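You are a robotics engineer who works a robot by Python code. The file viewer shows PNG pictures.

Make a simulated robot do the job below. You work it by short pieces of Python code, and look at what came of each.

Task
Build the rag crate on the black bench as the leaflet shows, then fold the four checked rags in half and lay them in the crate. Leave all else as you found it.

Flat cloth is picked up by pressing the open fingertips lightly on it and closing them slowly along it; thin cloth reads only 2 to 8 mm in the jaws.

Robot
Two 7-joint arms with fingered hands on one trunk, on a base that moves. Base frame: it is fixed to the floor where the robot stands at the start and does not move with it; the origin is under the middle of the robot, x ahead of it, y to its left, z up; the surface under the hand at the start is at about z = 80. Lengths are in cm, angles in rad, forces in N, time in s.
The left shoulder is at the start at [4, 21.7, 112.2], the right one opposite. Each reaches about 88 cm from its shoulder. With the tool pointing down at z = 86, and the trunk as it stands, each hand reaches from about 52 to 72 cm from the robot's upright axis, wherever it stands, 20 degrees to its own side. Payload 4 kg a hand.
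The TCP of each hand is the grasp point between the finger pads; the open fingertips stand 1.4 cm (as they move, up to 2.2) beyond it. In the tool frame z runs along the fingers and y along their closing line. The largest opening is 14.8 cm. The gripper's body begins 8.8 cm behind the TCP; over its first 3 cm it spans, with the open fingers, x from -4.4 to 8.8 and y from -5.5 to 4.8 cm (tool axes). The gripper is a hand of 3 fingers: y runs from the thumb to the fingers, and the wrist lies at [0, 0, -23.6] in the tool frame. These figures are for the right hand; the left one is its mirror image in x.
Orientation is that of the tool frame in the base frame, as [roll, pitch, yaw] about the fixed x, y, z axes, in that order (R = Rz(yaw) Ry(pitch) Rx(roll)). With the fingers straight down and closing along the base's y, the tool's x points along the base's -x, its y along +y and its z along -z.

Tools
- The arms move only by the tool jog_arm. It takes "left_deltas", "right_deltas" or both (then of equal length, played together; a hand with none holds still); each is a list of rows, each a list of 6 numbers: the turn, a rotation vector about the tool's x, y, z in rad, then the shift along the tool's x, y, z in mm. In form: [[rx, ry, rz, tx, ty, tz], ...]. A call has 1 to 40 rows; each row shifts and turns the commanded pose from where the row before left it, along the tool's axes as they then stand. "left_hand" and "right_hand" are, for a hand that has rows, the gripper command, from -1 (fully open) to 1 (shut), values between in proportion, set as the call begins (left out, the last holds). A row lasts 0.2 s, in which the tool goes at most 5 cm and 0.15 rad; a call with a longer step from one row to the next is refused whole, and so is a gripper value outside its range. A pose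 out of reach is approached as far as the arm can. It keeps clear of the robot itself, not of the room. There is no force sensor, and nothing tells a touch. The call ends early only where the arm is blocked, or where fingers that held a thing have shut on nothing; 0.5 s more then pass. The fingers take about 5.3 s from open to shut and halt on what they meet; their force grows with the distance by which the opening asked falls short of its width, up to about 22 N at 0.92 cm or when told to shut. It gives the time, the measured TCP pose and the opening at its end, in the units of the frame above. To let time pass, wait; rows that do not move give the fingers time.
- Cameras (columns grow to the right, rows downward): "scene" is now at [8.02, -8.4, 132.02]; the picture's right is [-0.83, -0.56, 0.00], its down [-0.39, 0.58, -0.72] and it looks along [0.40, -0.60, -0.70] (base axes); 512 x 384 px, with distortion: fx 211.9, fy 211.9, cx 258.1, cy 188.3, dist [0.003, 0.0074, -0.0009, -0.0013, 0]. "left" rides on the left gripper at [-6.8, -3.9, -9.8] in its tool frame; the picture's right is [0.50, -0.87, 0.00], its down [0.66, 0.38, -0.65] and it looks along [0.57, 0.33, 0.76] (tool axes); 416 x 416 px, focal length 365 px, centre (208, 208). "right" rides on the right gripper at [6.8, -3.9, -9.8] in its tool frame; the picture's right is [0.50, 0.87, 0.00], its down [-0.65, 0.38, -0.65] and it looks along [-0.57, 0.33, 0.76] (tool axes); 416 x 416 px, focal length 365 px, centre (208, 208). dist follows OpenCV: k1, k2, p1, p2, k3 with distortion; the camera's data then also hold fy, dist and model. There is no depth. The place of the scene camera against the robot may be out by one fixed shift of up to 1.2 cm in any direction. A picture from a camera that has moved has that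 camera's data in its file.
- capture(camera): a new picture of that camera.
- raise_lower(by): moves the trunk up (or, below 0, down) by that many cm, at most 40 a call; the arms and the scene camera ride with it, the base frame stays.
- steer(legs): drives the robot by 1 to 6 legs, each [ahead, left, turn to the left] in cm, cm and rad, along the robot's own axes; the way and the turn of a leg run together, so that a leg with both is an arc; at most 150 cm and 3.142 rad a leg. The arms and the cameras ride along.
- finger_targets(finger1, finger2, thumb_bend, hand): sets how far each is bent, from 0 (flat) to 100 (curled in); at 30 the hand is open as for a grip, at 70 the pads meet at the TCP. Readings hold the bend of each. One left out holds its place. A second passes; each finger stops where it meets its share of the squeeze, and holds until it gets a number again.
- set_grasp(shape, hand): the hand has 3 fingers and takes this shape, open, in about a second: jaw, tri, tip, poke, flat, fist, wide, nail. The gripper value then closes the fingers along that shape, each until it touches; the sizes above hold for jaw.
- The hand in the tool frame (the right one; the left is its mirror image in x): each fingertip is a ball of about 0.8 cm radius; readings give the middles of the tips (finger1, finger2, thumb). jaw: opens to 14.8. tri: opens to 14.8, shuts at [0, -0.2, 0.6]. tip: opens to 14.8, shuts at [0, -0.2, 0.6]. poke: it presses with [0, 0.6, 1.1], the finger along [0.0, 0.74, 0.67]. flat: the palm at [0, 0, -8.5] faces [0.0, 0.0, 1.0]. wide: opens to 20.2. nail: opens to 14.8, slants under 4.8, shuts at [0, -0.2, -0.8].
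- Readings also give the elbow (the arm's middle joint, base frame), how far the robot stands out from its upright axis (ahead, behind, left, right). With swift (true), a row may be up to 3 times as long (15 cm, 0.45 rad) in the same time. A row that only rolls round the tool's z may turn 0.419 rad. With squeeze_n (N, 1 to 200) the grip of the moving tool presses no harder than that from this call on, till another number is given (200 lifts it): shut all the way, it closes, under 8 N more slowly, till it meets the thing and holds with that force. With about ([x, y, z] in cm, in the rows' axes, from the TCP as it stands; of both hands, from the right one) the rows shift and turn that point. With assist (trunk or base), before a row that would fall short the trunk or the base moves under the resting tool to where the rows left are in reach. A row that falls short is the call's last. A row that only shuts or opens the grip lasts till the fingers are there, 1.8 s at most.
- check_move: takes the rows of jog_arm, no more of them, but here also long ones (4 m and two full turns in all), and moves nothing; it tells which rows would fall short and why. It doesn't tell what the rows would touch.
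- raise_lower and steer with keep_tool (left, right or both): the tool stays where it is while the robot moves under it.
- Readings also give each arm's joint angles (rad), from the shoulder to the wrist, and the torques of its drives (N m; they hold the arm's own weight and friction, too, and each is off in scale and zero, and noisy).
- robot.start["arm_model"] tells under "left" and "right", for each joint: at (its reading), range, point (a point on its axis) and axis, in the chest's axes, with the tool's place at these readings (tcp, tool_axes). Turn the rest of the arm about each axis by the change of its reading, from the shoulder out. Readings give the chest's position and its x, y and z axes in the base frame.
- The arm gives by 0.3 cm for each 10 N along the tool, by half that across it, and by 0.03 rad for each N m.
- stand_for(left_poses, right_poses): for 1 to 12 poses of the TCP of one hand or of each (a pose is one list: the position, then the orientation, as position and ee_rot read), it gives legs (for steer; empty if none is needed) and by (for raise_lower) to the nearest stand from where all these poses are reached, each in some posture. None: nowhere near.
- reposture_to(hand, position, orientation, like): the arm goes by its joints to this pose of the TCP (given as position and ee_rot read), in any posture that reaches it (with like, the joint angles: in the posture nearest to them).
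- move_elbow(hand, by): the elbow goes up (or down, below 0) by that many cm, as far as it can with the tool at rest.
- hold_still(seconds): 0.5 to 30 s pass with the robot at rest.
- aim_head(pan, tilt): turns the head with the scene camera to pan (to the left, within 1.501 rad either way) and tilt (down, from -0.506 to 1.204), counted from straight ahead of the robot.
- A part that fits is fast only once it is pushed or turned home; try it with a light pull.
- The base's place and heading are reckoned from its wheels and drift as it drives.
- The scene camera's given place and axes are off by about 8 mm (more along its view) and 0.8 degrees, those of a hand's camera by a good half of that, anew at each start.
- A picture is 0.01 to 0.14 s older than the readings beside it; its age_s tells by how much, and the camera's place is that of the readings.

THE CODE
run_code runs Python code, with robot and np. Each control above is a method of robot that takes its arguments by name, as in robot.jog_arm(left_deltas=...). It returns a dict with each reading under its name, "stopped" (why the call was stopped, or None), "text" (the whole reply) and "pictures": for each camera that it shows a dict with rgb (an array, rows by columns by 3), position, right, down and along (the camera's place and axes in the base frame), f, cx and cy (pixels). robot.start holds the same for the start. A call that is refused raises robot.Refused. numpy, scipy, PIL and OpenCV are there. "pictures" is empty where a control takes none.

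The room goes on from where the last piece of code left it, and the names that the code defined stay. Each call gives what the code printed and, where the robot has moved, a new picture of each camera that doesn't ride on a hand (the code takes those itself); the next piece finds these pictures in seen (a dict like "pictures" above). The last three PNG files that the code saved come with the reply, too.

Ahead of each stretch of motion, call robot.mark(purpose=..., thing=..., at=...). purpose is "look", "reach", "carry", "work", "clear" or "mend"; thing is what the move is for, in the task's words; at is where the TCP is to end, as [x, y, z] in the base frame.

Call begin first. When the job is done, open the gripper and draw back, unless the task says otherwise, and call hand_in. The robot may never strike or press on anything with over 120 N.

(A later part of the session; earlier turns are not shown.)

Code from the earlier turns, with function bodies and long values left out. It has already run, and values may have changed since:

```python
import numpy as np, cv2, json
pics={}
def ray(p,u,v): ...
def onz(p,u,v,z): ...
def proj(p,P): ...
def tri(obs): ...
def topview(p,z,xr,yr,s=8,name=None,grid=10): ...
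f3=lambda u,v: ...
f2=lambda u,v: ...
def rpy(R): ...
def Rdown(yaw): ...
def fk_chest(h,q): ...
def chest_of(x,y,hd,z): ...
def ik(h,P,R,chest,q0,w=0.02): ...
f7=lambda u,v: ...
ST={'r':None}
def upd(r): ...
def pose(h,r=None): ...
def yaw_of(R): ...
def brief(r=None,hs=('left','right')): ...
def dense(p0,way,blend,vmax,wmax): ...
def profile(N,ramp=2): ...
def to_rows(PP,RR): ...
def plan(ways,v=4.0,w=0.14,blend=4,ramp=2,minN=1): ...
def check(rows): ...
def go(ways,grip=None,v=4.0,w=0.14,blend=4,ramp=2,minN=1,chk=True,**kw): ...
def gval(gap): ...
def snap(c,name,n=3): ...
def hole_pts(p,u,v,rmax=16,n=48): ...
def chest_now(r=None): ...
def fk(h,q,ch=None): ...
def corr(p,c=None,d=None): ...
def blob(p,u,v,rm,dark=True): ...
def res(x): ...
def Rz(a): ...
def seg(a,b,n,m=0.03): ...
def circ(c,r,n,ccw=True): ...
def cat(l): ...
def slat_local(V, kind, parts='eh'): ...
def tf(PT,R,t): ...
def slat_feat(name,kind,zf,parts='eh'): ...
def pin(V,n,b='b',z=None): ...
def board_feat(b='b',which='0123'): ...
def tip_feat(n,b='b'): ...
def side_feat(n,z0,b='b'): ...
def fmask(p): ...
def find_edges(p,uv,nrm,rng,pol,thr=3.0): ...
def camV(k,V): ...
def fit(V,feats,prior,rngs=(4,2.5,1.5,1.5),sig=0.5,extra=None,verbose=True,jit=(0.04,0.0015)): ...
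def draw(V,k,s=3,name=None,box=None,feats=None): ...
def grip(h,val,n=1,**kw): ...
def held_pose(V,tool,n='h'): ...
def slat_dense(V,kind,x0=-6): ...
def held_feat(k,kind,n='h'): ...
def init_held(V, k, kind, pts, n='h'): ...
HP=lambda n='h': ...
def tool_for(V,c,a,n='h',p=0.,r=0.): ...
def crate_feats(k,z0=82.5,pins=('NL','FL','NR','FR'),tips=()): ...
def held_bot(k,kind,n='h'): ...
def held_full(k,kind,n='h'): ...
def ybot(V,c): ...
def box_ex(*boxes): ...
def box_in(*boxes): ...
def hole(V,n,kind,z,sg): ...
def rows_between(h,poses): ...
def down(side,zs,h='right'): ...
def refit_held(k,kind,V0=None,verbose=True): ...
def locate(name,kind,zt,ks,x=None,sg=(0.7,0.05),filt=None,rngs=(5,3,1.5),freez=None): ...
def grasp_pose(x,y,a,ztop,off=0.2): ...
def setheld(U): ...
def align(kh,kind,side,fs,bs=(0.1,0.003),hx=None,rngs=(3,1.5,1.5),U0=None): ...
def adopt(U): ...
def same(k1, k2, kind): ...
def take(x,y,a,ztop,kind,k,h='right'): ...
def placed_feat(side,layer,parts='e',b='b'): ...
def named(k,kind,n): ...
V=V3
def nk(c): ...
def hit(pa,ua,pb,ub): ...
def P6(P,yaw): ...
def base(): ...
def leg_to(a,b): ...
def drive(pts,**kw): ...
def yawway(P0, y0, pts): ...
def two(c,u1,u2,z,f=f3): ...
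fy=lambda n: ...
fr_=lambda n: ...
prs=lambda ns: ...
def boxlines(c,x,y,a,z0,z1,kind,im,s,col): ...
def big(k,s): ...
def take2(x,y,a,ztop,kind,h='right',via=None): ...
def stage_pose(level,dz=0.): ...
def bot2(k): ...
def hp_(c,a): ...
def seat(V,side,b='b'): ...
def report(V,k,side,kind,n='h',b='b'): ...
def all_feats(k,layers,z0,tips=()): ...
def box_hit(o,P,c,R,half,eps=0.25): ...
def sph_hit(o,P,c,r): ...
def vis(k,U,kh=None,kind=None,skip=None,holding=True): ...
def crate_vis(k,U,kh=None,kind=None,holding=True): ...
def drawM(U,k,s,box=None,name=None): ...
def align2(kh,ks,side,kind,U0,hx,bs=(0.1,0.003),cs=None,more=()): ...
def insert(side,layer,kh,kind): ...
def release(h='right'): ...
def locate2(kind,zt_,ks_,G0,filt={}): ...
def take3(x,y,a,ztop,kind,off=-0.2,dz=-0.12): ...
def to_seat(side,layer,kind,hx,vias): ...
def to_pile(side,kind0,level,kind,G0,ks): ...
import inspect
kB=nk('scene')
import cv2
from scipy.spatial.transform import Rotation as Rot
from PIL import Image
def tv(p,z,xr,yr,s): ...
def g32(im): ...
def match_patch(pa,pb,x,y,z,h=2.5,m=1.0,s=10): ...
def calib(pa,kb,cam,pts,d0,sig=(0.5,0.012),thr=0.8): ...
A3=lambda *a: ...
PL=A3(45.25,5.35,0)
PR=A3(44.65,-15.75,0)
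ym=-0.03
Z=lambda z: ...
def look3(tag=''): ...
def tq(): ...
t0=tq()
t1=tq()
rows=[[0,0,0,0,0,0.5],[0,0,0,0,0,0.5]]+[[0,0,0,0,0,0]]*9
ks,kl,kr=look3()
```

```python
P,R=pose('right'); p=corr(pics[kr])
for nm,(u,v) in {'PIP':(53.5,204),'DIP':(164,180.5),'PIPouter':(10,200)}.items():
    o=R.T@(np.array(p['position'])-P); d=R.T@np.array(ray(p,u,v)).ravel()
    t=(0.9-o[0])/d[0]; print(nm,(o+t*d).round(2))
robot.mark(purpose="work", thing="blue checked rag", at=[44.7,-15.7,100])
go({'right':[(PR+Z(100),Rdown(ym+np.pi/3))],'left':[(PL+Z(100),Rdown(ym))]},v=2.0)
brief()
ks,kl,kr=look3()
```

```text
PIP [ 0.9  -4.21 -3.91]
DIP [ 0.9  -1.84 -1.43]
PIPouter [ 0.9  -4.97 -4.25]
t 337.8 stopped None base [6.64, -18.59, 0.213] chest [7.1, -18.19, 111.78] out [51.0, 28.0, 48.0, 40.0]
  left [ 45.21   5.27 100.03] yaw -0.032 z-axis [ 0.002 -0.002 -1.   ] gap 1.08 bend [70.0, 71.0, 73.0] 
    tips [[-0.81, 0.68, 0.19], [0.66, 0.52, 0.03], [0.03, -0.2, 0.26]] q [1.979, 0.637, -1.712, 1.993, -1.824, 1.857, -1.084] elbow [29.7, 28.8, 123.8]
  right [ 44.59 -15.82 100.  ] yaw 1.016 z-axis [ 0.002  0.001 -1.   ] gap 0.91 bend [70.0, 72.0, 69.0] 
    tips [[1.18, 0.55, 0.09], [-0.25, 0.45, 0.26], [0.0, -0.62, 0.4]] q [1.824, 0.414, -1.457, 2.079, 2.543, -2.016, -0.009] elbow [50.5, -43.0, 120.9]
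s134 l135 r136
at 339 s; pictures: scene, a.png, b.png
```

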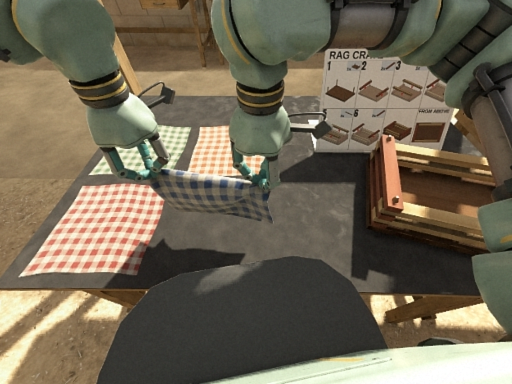

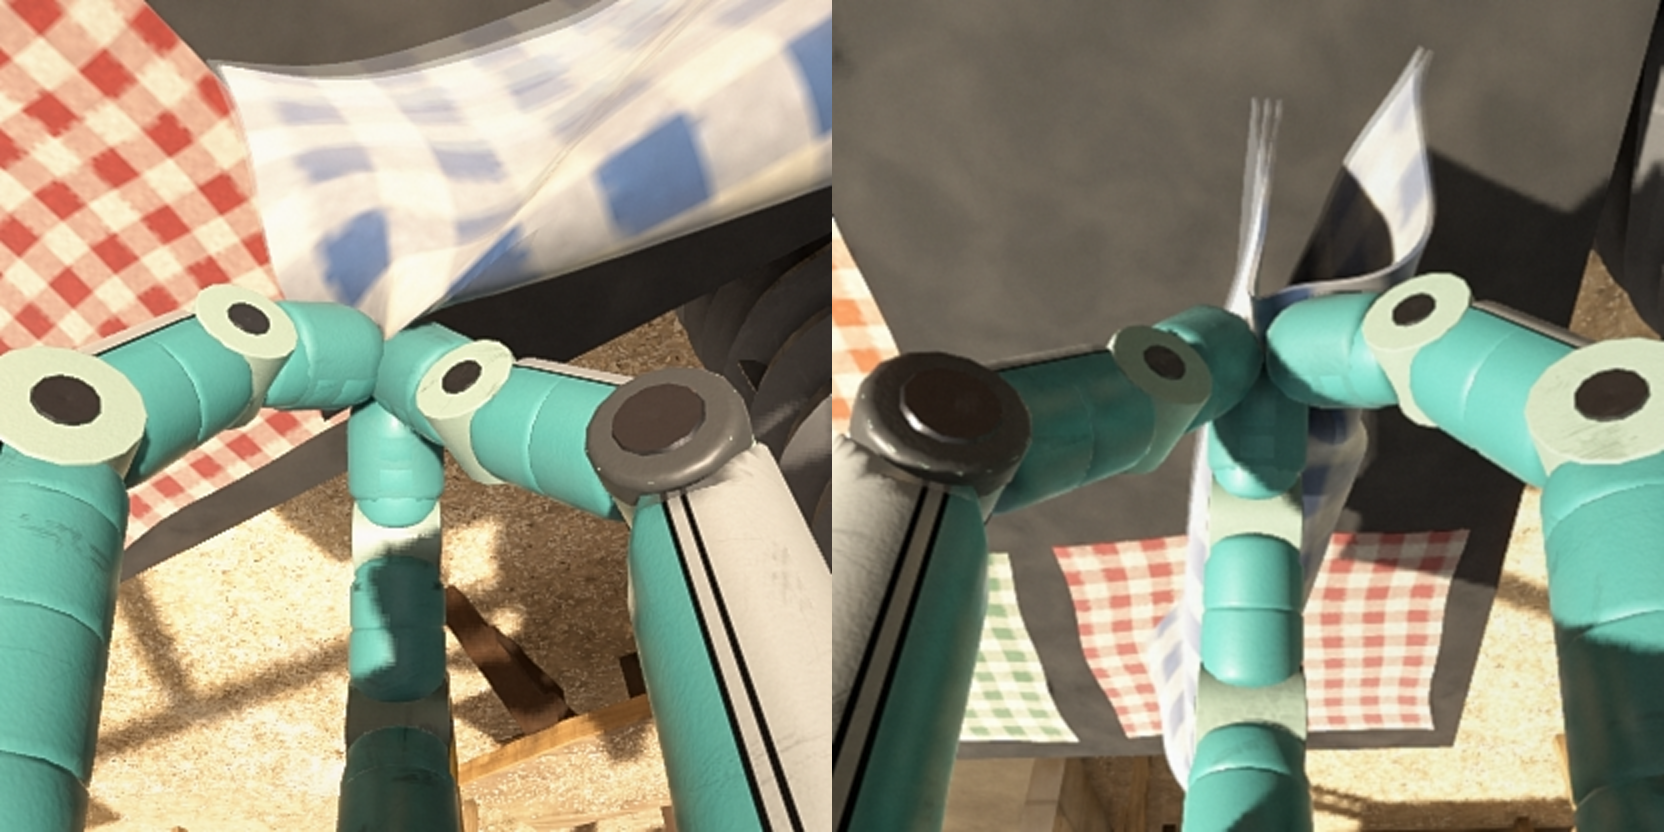

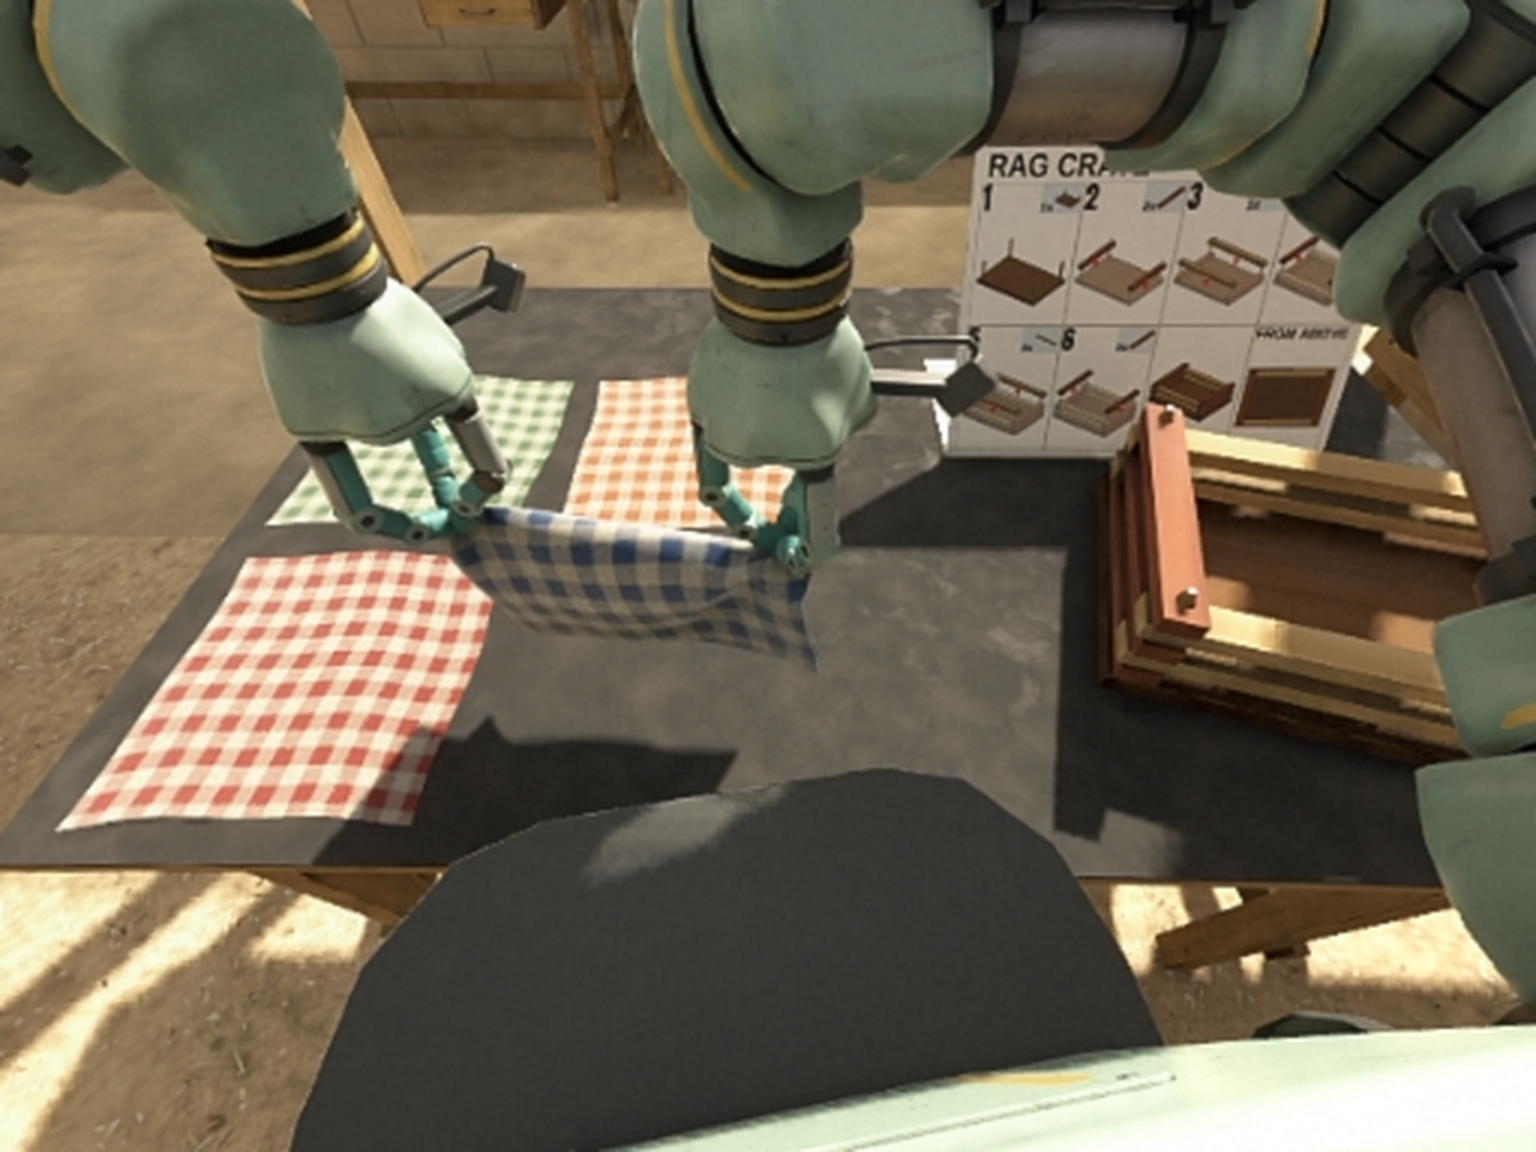

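```python
import types
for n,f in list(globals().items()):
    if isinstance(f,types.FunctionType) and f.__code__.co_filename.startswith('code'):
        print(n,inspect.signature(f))
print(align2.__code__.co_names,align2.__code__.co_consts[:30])
ks,kl,kr=look3()
im=cv2.resize(np.ascontiguousarray(pics[ks]['rgb'][140:250,120:310]),None,fx=7,fy=7,interpolation=cv2.INTER_CUBIC)
Image.fromarray((255*(im/255.)**0.75).astype(np.uint8)).save('b.png')
```

```text
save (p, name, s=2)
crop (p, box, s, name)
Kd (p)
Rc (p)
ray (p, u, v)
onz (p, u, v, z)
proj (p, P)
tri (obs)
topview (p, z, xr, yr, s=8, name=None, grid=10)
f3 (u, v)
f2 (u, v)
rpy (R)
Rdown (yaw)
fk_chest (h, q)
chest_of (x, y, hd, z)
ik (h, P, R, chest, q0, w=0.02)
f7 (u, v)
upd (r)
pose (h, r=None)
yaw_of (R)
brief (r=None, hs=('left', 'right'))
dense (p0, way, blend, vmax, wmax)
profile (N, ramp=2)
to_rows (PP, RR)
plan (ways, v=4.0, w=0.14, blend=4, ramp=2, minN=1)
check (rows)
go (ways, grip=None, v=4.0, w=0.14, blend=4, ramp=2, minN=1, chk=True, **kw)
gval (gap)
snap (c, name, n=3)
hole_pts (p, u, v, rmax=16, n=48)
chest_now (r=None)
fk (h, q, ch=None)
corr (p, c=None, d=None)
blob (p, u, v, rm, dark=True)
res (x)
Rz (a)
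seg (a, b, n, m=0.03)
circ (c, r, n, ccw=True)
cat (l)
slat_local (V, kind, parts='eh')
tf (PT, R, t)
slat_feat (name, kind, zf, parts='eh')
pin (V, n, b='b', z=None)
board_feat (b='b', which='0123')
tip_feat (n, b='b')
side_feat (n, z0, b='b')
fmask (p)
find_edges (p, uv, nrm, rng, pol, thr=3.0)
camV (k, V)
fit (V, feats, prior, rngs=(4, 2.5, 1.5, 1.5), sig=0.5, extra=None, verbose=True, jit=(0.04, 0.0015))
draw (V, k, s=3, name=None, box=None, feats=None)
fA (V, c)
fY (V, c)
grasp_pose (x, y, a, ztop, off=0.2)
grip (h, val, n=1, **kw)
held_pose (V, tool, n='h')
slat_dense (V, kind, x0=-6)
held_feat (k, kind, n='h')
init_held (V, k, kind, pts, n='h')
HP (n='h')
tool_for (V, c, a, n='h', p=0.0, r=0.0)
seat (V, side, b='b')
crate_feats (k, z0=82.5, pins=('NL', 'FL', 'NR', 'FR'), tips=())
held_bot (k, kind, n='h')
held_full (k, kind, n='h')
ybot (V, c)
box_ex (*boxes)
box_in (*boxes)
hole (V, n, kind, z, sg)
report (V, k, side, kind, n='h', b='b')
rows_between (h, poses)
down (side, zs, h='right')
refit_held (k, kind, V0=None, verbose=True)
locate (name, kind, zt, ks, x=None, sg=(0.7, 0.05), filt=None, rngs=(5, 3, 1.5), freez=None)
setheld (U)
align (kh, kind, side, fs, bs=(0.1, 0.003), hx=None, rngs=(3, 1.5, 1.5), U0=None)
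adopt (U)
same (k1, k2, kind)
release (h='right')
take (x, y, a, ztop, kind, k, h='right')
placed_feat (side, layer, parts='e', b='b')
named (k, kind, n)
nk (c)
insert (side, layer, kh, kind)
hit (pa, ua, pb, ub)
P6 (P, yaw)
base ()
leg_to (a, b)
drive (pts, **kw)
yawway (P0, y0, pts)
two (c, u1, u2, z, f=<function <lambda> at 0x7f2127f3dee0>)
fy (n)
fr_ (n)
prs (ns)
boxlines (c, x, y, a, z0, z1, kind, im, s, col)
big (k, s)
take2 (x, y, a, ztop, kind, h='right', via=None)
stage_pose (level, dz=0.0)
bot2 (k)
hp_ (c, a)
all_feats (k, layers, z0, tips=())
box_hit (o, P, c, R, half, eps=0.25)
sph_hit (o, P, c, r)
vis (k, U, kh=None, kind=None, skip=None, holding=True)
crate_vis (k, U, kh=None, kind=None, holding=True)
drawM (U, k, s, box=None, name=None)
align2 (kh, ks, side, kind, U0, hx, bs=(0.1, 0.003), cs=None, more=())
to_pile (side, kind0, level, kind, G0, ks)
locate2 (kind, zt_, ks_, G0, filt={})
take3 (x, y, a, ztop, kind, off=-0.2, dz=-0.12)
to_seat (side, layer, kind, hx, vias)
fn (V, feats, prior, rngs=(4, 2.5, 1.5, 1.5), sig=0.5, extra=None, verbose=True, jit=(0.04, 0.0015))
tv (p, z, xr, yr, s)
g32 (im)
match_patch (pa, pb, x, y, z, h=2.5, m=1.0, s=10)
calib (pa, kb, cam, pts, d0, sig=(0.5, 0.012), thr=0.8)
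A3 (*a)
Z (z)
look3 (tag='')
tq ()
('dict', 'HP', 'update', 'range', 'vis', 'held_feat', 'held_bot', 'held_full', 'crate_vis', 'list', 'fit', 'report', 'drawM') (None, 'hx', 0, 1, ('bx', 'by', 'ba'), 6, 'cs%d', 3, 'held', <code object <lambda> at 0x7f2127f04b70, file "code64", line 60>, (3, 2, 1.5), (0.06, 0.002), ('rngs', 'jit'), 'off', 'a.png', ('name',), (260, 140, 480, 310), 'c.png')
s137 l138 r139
at 340 s; pictures: a.png, b.png
```

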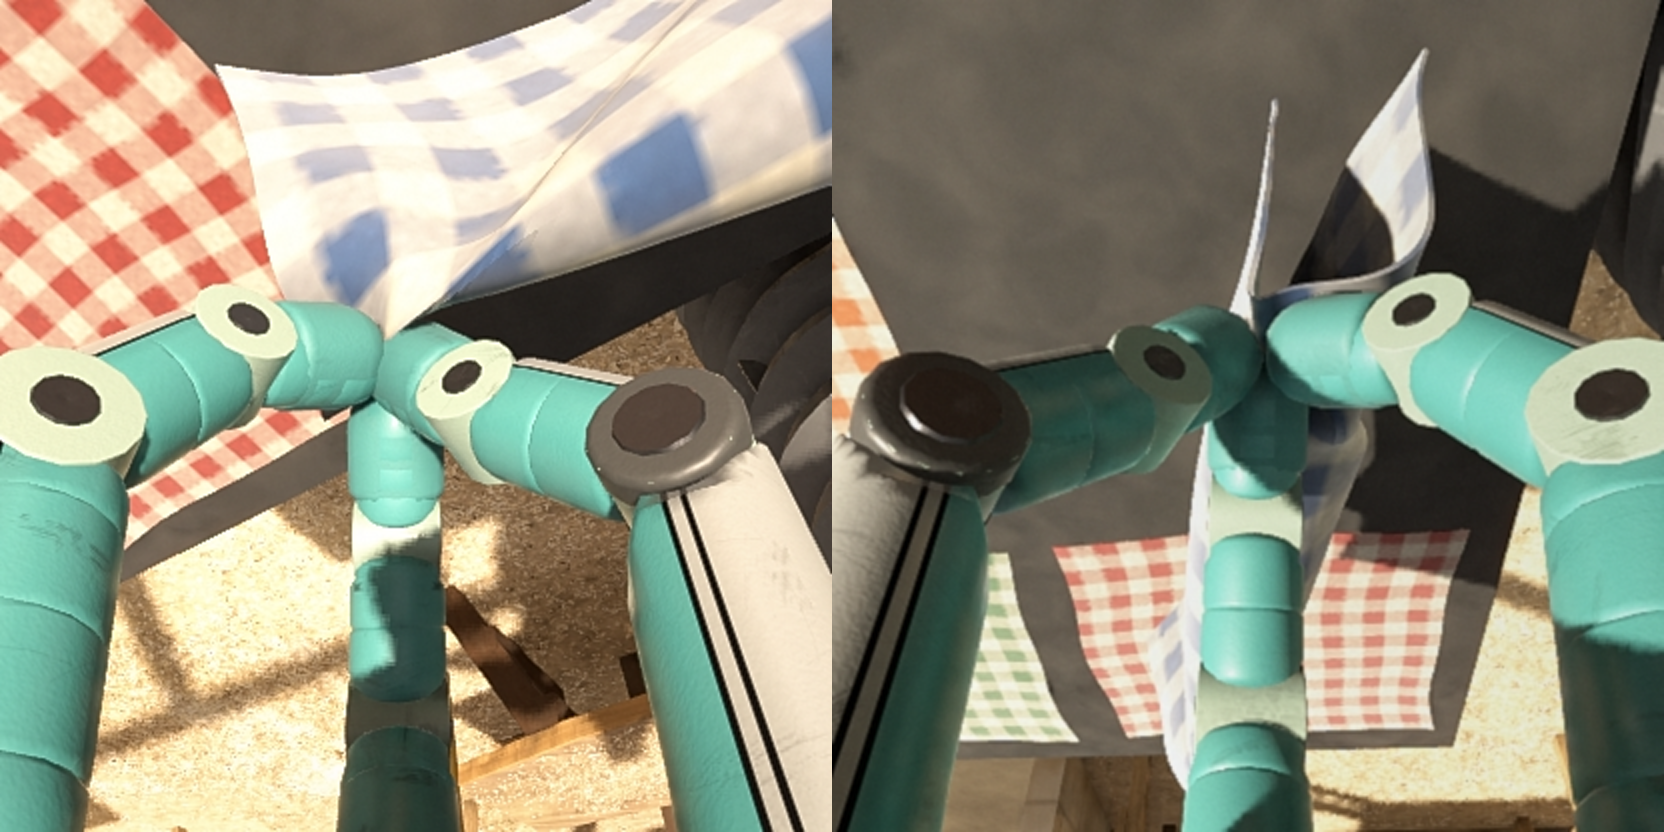

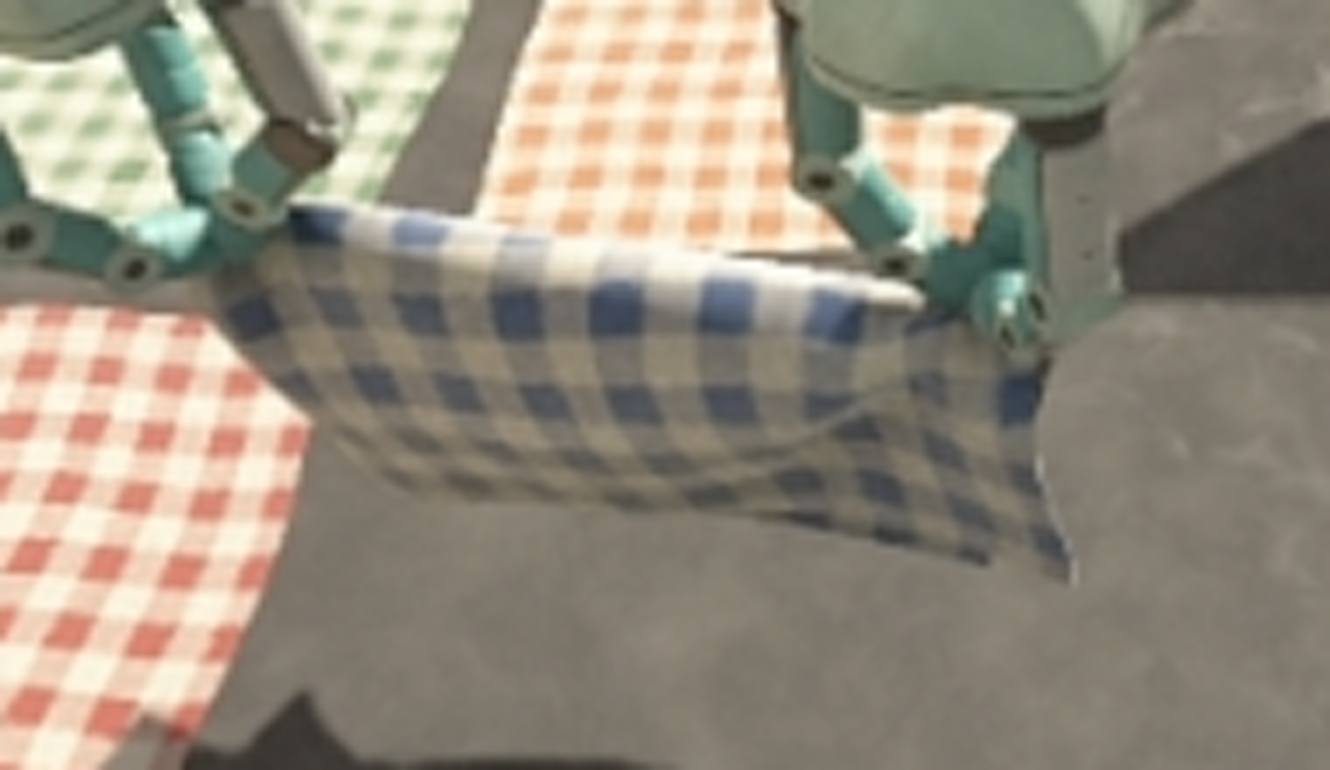

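```python
CR=np.array([V['bx'],V['by'],V['ba']]); print(CR)
def cw(c,a,b,z): return np.array([c[0]+a*np.cos(c[2])-b*np.sin(c[2]),c[1]+a*np.sin(c[2])+b*np.cos(c[2]),z])
Lr=[v for k,v in V.items() if 'len' in k.lower()]
print({k:(round(float(v),3)) for k,v in V.items() if np.isscalar(v) and not k[0] in 'rs' and not k.startswith('c')}, {k:v for k,v in V.items() if not np.isscalar(v) and not isinstance(v,dict)}.keys())
f=crate_vis(kB,V,holding=False); print(type(f),len(f),type(f[0]), f[0] if not isinstance(f[0],dict) else f[0].keys())
def two_h(C,psi,d=21.1,tau=0.0):
    Rm=Rot.from_euler('z',psi).as_matrix(); Rt=Rm@Rot.from_euler('y',-tau).as_matrix()@Rm.T
    e=Rm@A3(0,d/2,0); C=np.array(C,float)
    return (C+e,Rt@Rdown(psi)),(C-e,Rt@Rdown(psi+np.pi/3))
def ways2(l):
    w=[two_h(*x) for x in l]; return {'left':[x[0] for x in w],'right':[x[1] for x in w]}
def qnow(h): return np.array(ST['r'][h+'_joint angles'])
def test2(st,l,q0=None):
    ch=chest_of(st[0],st[1],st[2],112.1); w=ways2(l); out={}
    for h in w:
        q=qnow(h) if q0 is None else q0[h]
        for P,R in w[h]:
            q,e=ik(h,P,R,ch,q); print(h,P.round(1),q.round(2),round(e,3))
        out[h]=q
    return out
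STC=(6.0,-38.0,-0.36)
test2(STC,[(cw(CR,-16,0,106),CR[2]),(cw(CR,-9,0,96),CR[2]),(cw(CR,0,0,85.5),CR[2],21.1,0.2),(cw(CR,4.3,0,84),CR[2],21.1,0.25)]);
```

```text
[ 54.133 -64.626  -0.238]
{'Sr': 22.006, 'Sy': 33.993, 'end': 2.012, 'W': 3.228, 'T': 1.79, 'zt': 80.0, 'zb': 81.95, 'zp': 92.224, 'bm': 1.993, 'bm2': 2.015, 'Ax': 43.868, 'Ay': -35.148, 'Aa': -0.031, 'Yx': 64.108, 'Yy': -25.46, 'Ya': -0.029, 'bx': 54.133, 'by': -64.626, 'ba': -0.238, 'hx': -0.022, 'hy': 0.23, 'hz': 0.039, 'hr': 0.017, 'hp': -0.009, 'ha': 0.002, 'gx': 0.032, 'ex': 0.211, 'gy': 0.412, 'ey': 0.214, 'gz': -0.007, 'ez': -0.14, 'gr': -0.05, 'er': 0.057, 'gp': 0.003, 'ep': -0.026, 'ga': 0.001, 'ea': -0.01} dict_keys(['feats', 'M'])
<class 'list'> 11 <class 'tuple'> ('s120', <function board_feat.<locals>.f at 0x7f2125b9cf40>, 0, <function vis.<locals>.f at 0x7f2125b9cfe0>)
left [ 41.1 -50.6 106. ] [ 2.02  0.27 -1.54  1.9  -1.73  1.92 -0.44] 0.0
left [ 47.9 -52.3  96. ] [ 1.84  0.28 -1.69  1.79 -1.87  1.78 -0.52] 0.0
left [ 56.6 -54.4  85.5] [ 1.67  0.25 -1.84  1.64 -2.15  1.57 -0.5 ] 0.0
left [ 60.8 -55.4  84. ] [ 1.64  0.23 -1.86  1.49 -2.18  1.5  -0.57] 0.0
right [ 36.1 -71.1 106. ] [ 1.86  0.78 -1.35  2.03  2.82 -2.34 -0.55] 0.0
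right [ 42.9 -72.8  96. ] [ 1.53  0.7  -1.28  1.88  2.49 -2.32 -0.7 ] 0.0
right [ 51.6 -74.9  85.5] [ 1.21  0.6  -1.13  1.71  1.86 -2.1  -1.05] 0.0
right [ 55.8 -75.9  84. ] [ 1.17  0.53 -1.09  1.55  1.71 -2.01 -1.21] 0.0
at 340 s; pictures: none, as the robot has not moved
```

```python
def rel_to(st_from,st_to,C,psi):
    d=Rot.from_euler('z',-st_from[2]).as_matrix()@(np.array(C)-A3(st_from[0],st_from[1],0))
    return Rot.from_euler('z',st_to[2]).as_matrix()@d+A3(st_to[0],st_to[1],0), psi-st_from[2]+st_to[2]
Cc,pc=rel_to(STC,base(),cw(CR,-16,0,106),CR[2]); print(Cc,pc)
robot.mark(purpose="carry", thing="blue checked rag", at=[float(x) for x in two_h(cw(CR,4.3,0,84),CR[2])[1][0]])
go(ways2([(Cc,pc)]),v=2.5,w=0.06)
brief()
drive([STC]); brief()
ks,kl,kr=look3()
```

```text
[ 46.41  -20.128 106.   ] 0.3350087246705442
t 342.6 stopped None base [6.64, -18.59, 0.213] chest [7.12, -18.33, 112.17] out [47.0, 28.0, 33.0, 53.0]
  left [ 42.98 -10.17 105.93] yaw 0.334 z-axis [-0.005  0.004 -1.   ] gap 0.91 bend [71.0, 72.0, 71.0] 
    tips [[-0.75, 0.62, 0.05], [0.62, 0.51, 0.02], [0.08, -0.28, 0.42]] q [2.021, 0.257, -1.524, 1.897, -1.731, 1.93, -0.428] elbow [36.1, 16.9, 128.1]
  right [ 49.93 -30.09 105.98] yaw 1.386 z-axis [-0.002 -0.002 -1.   ] gap 0.91 bend [70.0, 72.0, 69.0] 
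    tips [[1.18, 0.55, 0.09], [-0.25, 0.45, 0.26], [0.0, -0.62, 0.4]] q [1.923, 0.801, -1.421, 2.044, 2.805, -2.274, -0.604] elbow [45.5, -56.6, 122.2]
[[  0.798 -19.673  -0.573]]
t 345.2 stopped None base [6.73, -37.9, -0.357] chest [6.44, -38.12, 112.17] out [47.0, 28.0, 33.0, 53.0]
  left [ 40.95 -50.74 105.9 ] yaw -0.241 z-axis [ 0.004  0.008 -1.   ] gap 0.7 bend [71.0, 72.0, 70.0] 
    tips [[-0.75, 0.72, 0.24], [0.67, 0.57, -0.06], [0.08, -0.28, 0.42]] q [2.023, 0.255, -1.524, 1.902, -1.735, 1.93, -0.422] elbow [49.9, -24.3, 128.2]
  right [ 35.99 -71.24 105.94] yaw 0.812 z-axis [-0.003  0.002 -1.   ] gap 0.91 bend [70.0, 72.0, 69.0] 
    tips [[1.18, 0.55, 0.09], [-0.16, 0.37, 0.42], [0.0, -0.62, 0.4]] q [1.922, 0.801, -1.421, 2.044, 2.803, -2.274, -0.606] elbow [17.9, -91.1, 122.2]
s140 l141 r142
at 347 s; pictures: scene, a.png, b.png
```

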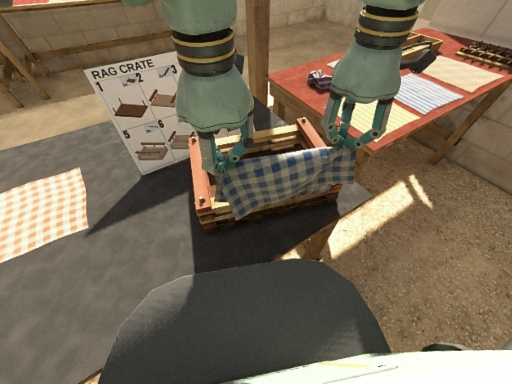

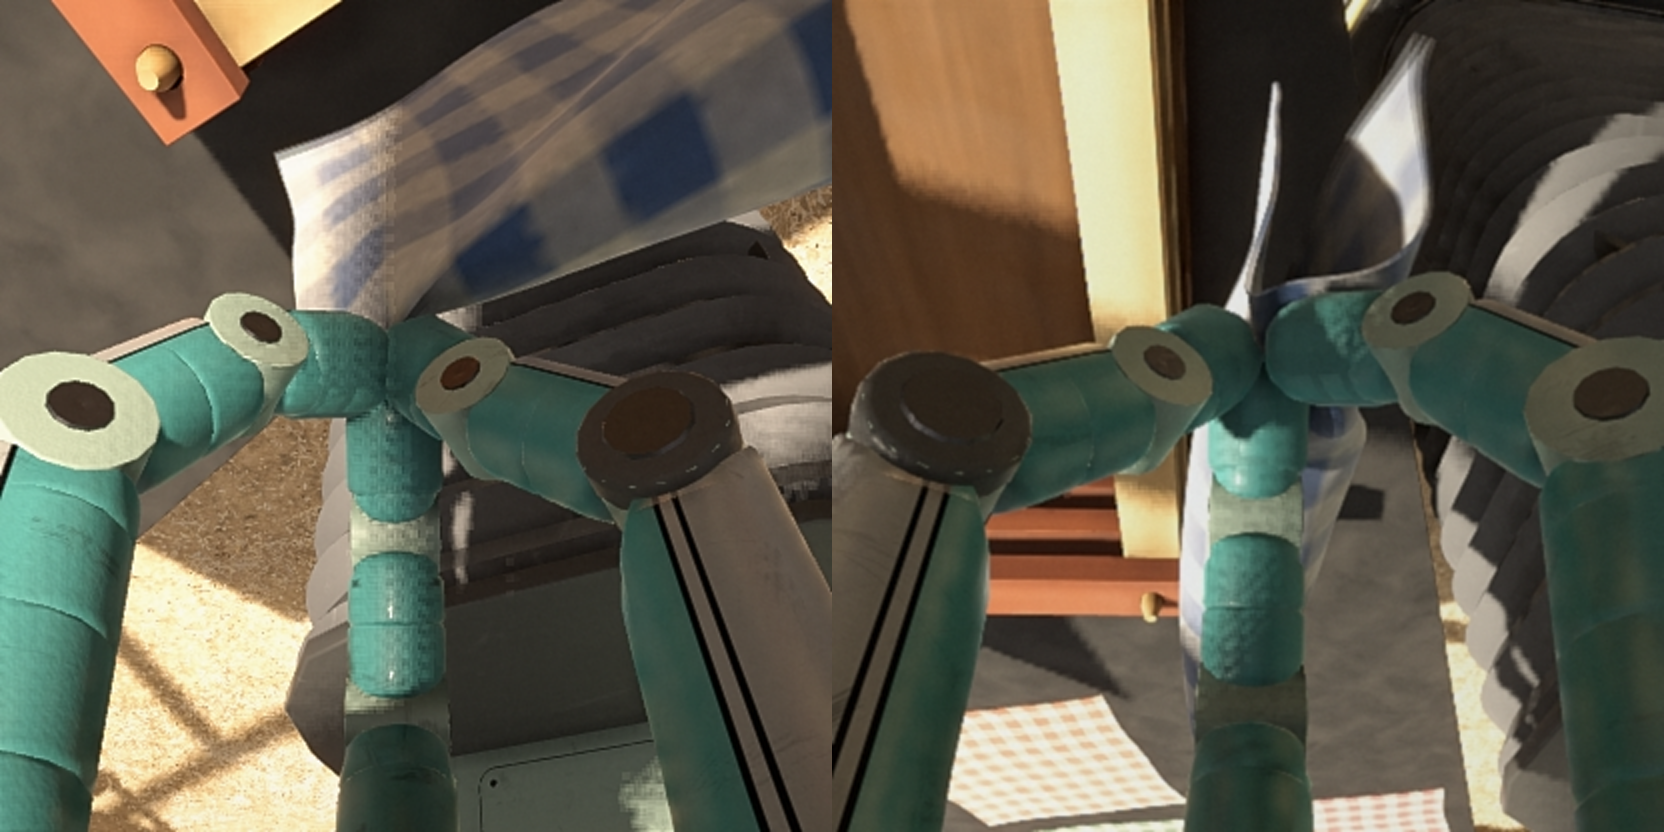

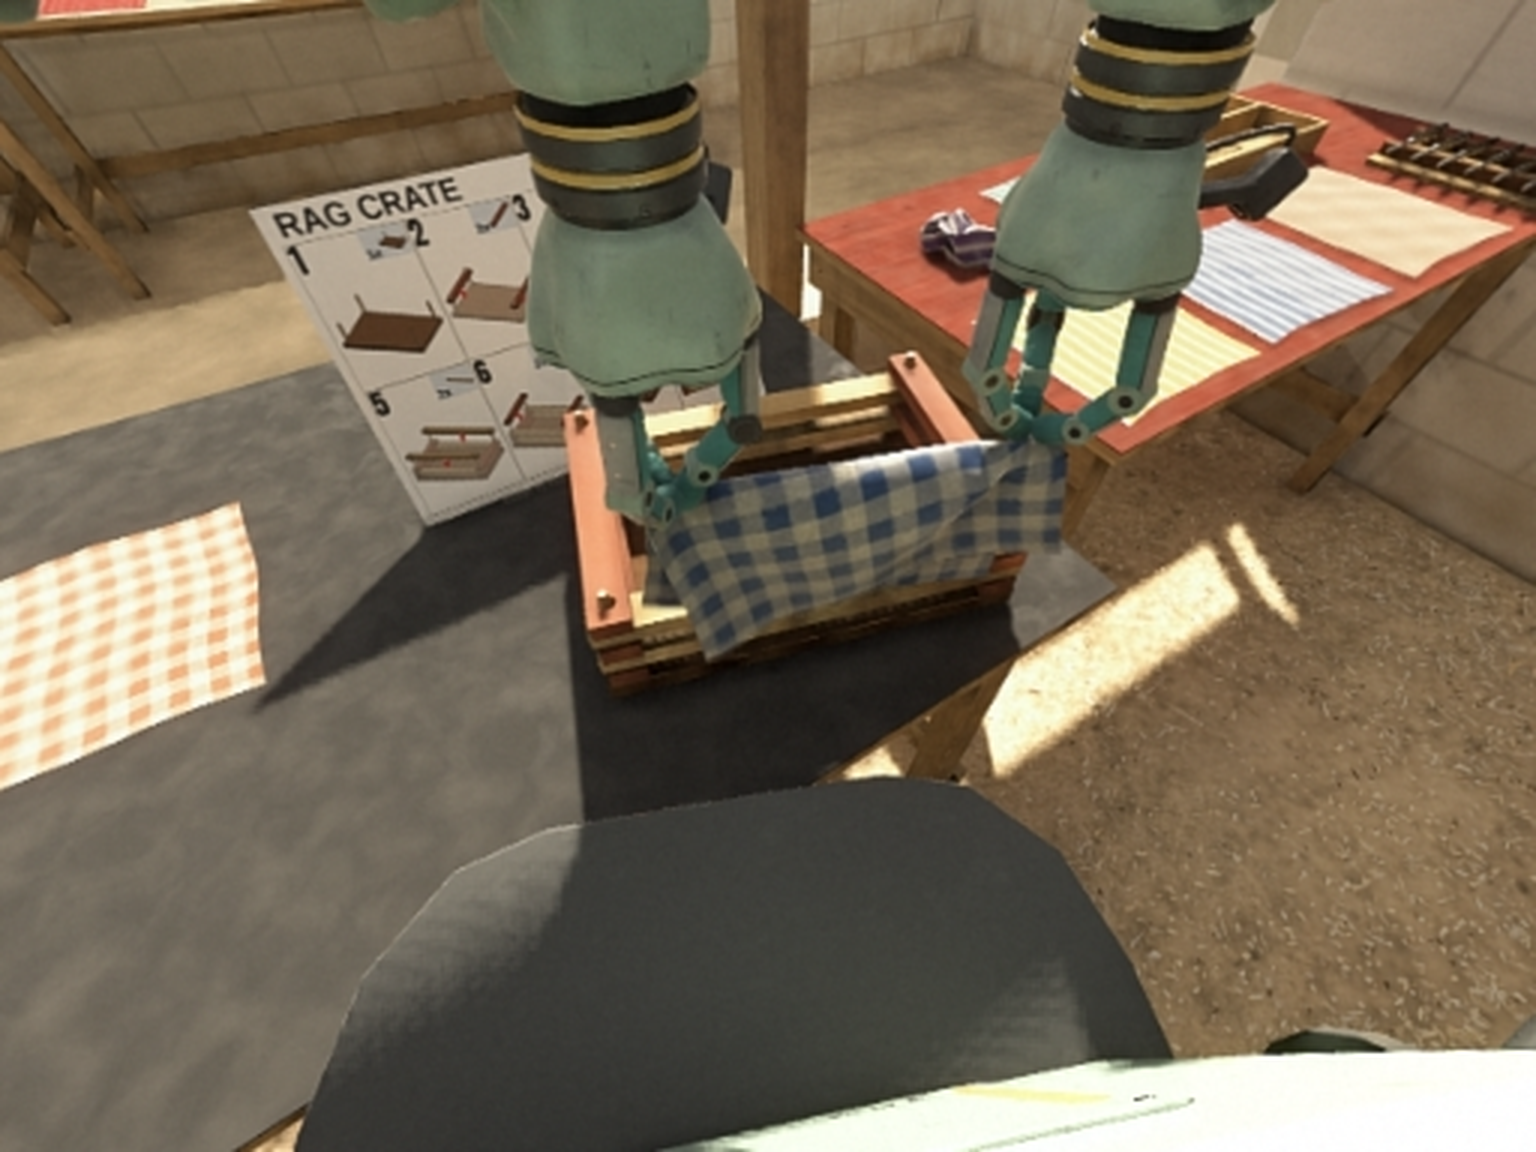

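```python
from scipy.ndimage import map_coordinates, gaussian_filter
W_=3.228
def crate_edges():
    E=[]
    def sg(p,q,n): 
        for t in np.linspace(0.04,0.96,n): E.append((np.array(p)*(1-t)+np.array(q)*t, np.array(q)-np.array(p)))
    zr,zy=81.95+5*1.79,81.95+4*1.79
    for s in (1,-1):
        for w in (W_/2,-W_/2):
            sg((-13,s*17+w,zr),(13,s*17+w,zr),26); sg((s*11+w,-15.3,zy),(s*11+w,15.3,zy),26)
        for e in (13.01,-13.01): sg((e,s*17-W_/2,zr),(e,s*17+W_/2,zr),6)
    return np.array([e[0] for e in E]),np.array([e[1]/np.linalg.norm(e[1]) for e in E])
EP,ED=crate_edges()
def cW(c,Pl): return Pl@Rot.from_euler('z',c[2]).as_matrix().T+A3(c[0],c[1],0)
def crate_fit(keys,c0,rng=(2.0,0.03),show=True):
    D=[]
    for k in keys:
        p=corr(pics[k]); im=np.sqrt(p['rgb'].astype(np.float32))
        D.append((p,{s:([gaussian_filter(im[...,c],s,order=(0,1)) for c in range(3)],[gaussian_filter(im[...,c],s,order=(1,0)) for c in range(3)]) for s in (1.5,0.8)}))
    def score(c,s):
        Pw=cW(c,EP); Qw=cW(c,EP+0.3*ED); tot=0
        for p,G in D:
            uv=proj(p,Pw); t=proj(p,Qw)-uv; t/=np.linalg.norm(t,axis=1)[:,None]+1e-9
            H,Wd=p['rgb'].shape[:2]
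            m=(uv[:,0]>1)&(uv[:,0]<Wd-2)&(uv[:,1]>1)&(uv[:,1]<H-2)&((Pw-np.array(p['position']))@np.array(p['along'])>3)
            if not m.any(): continue
            co=[uv[m,1],uv[m,0]]
            g=sum((map_coordinates(G[s][0][i],co,order=1)*-t[m,1]+map_coordinates(G[s][1][i],co,order=1)*t[m,0])**2 for i in range(3))**.5
            tot+=np.tanh(g*s/2.0).sum()
        return tot
    from scipy.optimize import minimize
    cand=[]
    for da in np.arange(-rng[1],rng[1]+1e-6,0.015):
        for dx in np.arange(-rng[0],rng[0]+1e-6,0.33):
            for dy in np.arange(-rng[0],rng[0]+1e-6,0.33):
                c=np.array(c0)+[dx,dy,da]; cand.append((score(c,1.5),c))
    cand.sort(key=lambda x:-x[0]); res=[]
    for s_,c in cand[:4]:
        sc=A3(1,1,0.03)
        r=minimize(lambda x:-score(c+x*sc,0.8),np.zeros(3),method='Nelder-Mead',options=dict(initial_simplex=np.vstack([np.zeros(3),0.2*np.eye(3)]),xatol=0.005,fatol=0.01))
        res.append((-r.fun,c+r.x*sc))
    res.sort(key=lambda x:-x[0]); c=res[0][1]; print([(round(a,1),b.round(3)) for a,b in res], 'shift',(c-c0).round(3))
    if show:
        ims=[]
        for p,G in D:
            uv=proj(p,cW(c,EP)); rgb=np.ascontiguousarray(p['rgb'])
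            if p['cam']=='scene':
                u0,v0=np.clip(uv.mean(0)-104,0,[512-208,384-208]).astype(int); rgb=rgb[v0:v0+208,u0:u0+208]; uv=uv-[u0,v0]; s=3
            else: s=1.5
            im=cv2.resize(rgb,(624,624),interpolation=cv2.INTER_CUBIC)
            for u,v in (uv+0.5)*s-0.5:
                if 0<=u<624 and 0<=v<624: cv2.circle(im,(int(round(u)),int(round(v))),1,(0,255,255),-1)
            ims.append(im)
        Image.fromarray(np.hstack(ims)).save('c.png')
    return c
print(crate_fit([kB],CR,rng=(0.7,0.015),show=False))
CR1=crate_fit([ks,kl,kr],CR); print(CR1)
```

```text
[(np.float64(115.2), array([ 54.235, -64.703,  -0.239])), (np.float64(115.2), array([ 54.234, -64.7  ,  -0.239])), (np.float64(115.2), array([ 54.229, -64.693,  -0.239])), (np.float64(113.6), array([ 54.198, -64.722,  -0.242]))] shift [ 0.102 -0.077 -0.001]
[ 54.235 -64.703  -0.239]
[(np.float64(180.4), array([ 53.868, -64.713,  -0.24 ])), (np.float64(180.4), array([ 53.867, -64.713,  -0.24 ])), (np.float64(180.4), array([ 53.866, -64.714,  -0.24 ])), (np.float64(180.3), array([ 53.873, -64.716,  -0.24 ]))] shift [-0.264 -0.087 -0.002]
[ 53.868 -64.713  -0.24 ]
at 347 s; pictures: c.png
```

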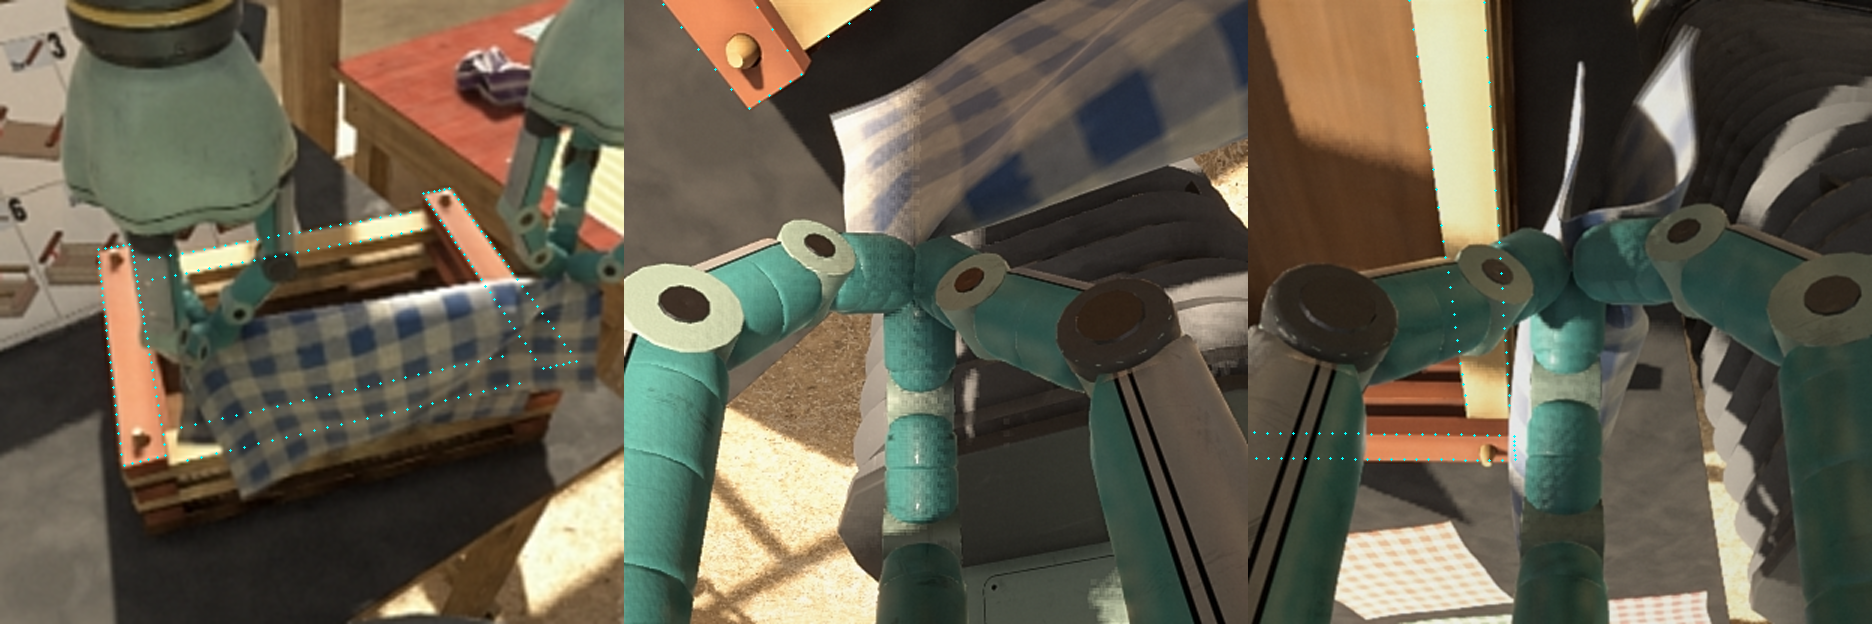

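```python
p=corr(pics['s134']); c_=np.array(pics['r136']['position'])
print(proj(p,[c_,c_-Z(1),c_-Z(2)])*3)
def lay_path(c,zf=84.2,af=4.3,d=21.1):
    dz=zf-84.2
    return [(cw(c,-13.5,0,100.5),c[2],d,0.0),(cw(c,-7,0,94.5),c[2],d,0.05),(cw(c,-2.5,0,88+dz*0.6),c[2],d,0.15),(cw(c,0.5,0,85+dz),c[2],d,0.22),(cw(c,af,0,zf),c[2],d,0.25)]
l=lay_path(CR1)
go(ways2(l),v=1.6,w=0.06,blend=3)
brief()
ks,kl,kr=look3()
```

```text
[[941.041 410.024]
 [937.116 426.153]
 [933.378 441.512]]
t 351.7 stopped None base [6.74, -37.89, -0.357] chest [6.6, -38.01, 112.18] out [64.0, 28.0, 34.0, 47.0]
  left [ 60.62 -55.41  84.21] yaw -0.236 z-axis [ 0.239 -0.063 -0.969] gap 0.66 bend [71.0, 72.0, 70.0] 
    tips [[-0.72, 0.54, 0.19], [0.57, 0.62, 0.03], [0.08, -0.28, 0.42]] q [1.653, 0.22, -1.859, 1.518, -2.173, 1.503, -0.539] elbow [53.1, -26.7, 114.4]
  right [ 55.64 -75.83  84.25] yaw 0.824 z-axis [ 0.239 -0.063 -0.969] gap 0.88 bend [70.0, 72.0, 69.0] 
    tips [[1.18, 0.55, 0.09], [-0.16, 0.37, 0.42], [0.0, -0.62, 0.4]] q [1.182, 0.555, -1.091, 1.592, 1.728, -2.032, -1.178] elbow [25.0, -86.0, 101.3]
s143 l144 r145
at 352 s; pictures: scene, a.png, b.png
```

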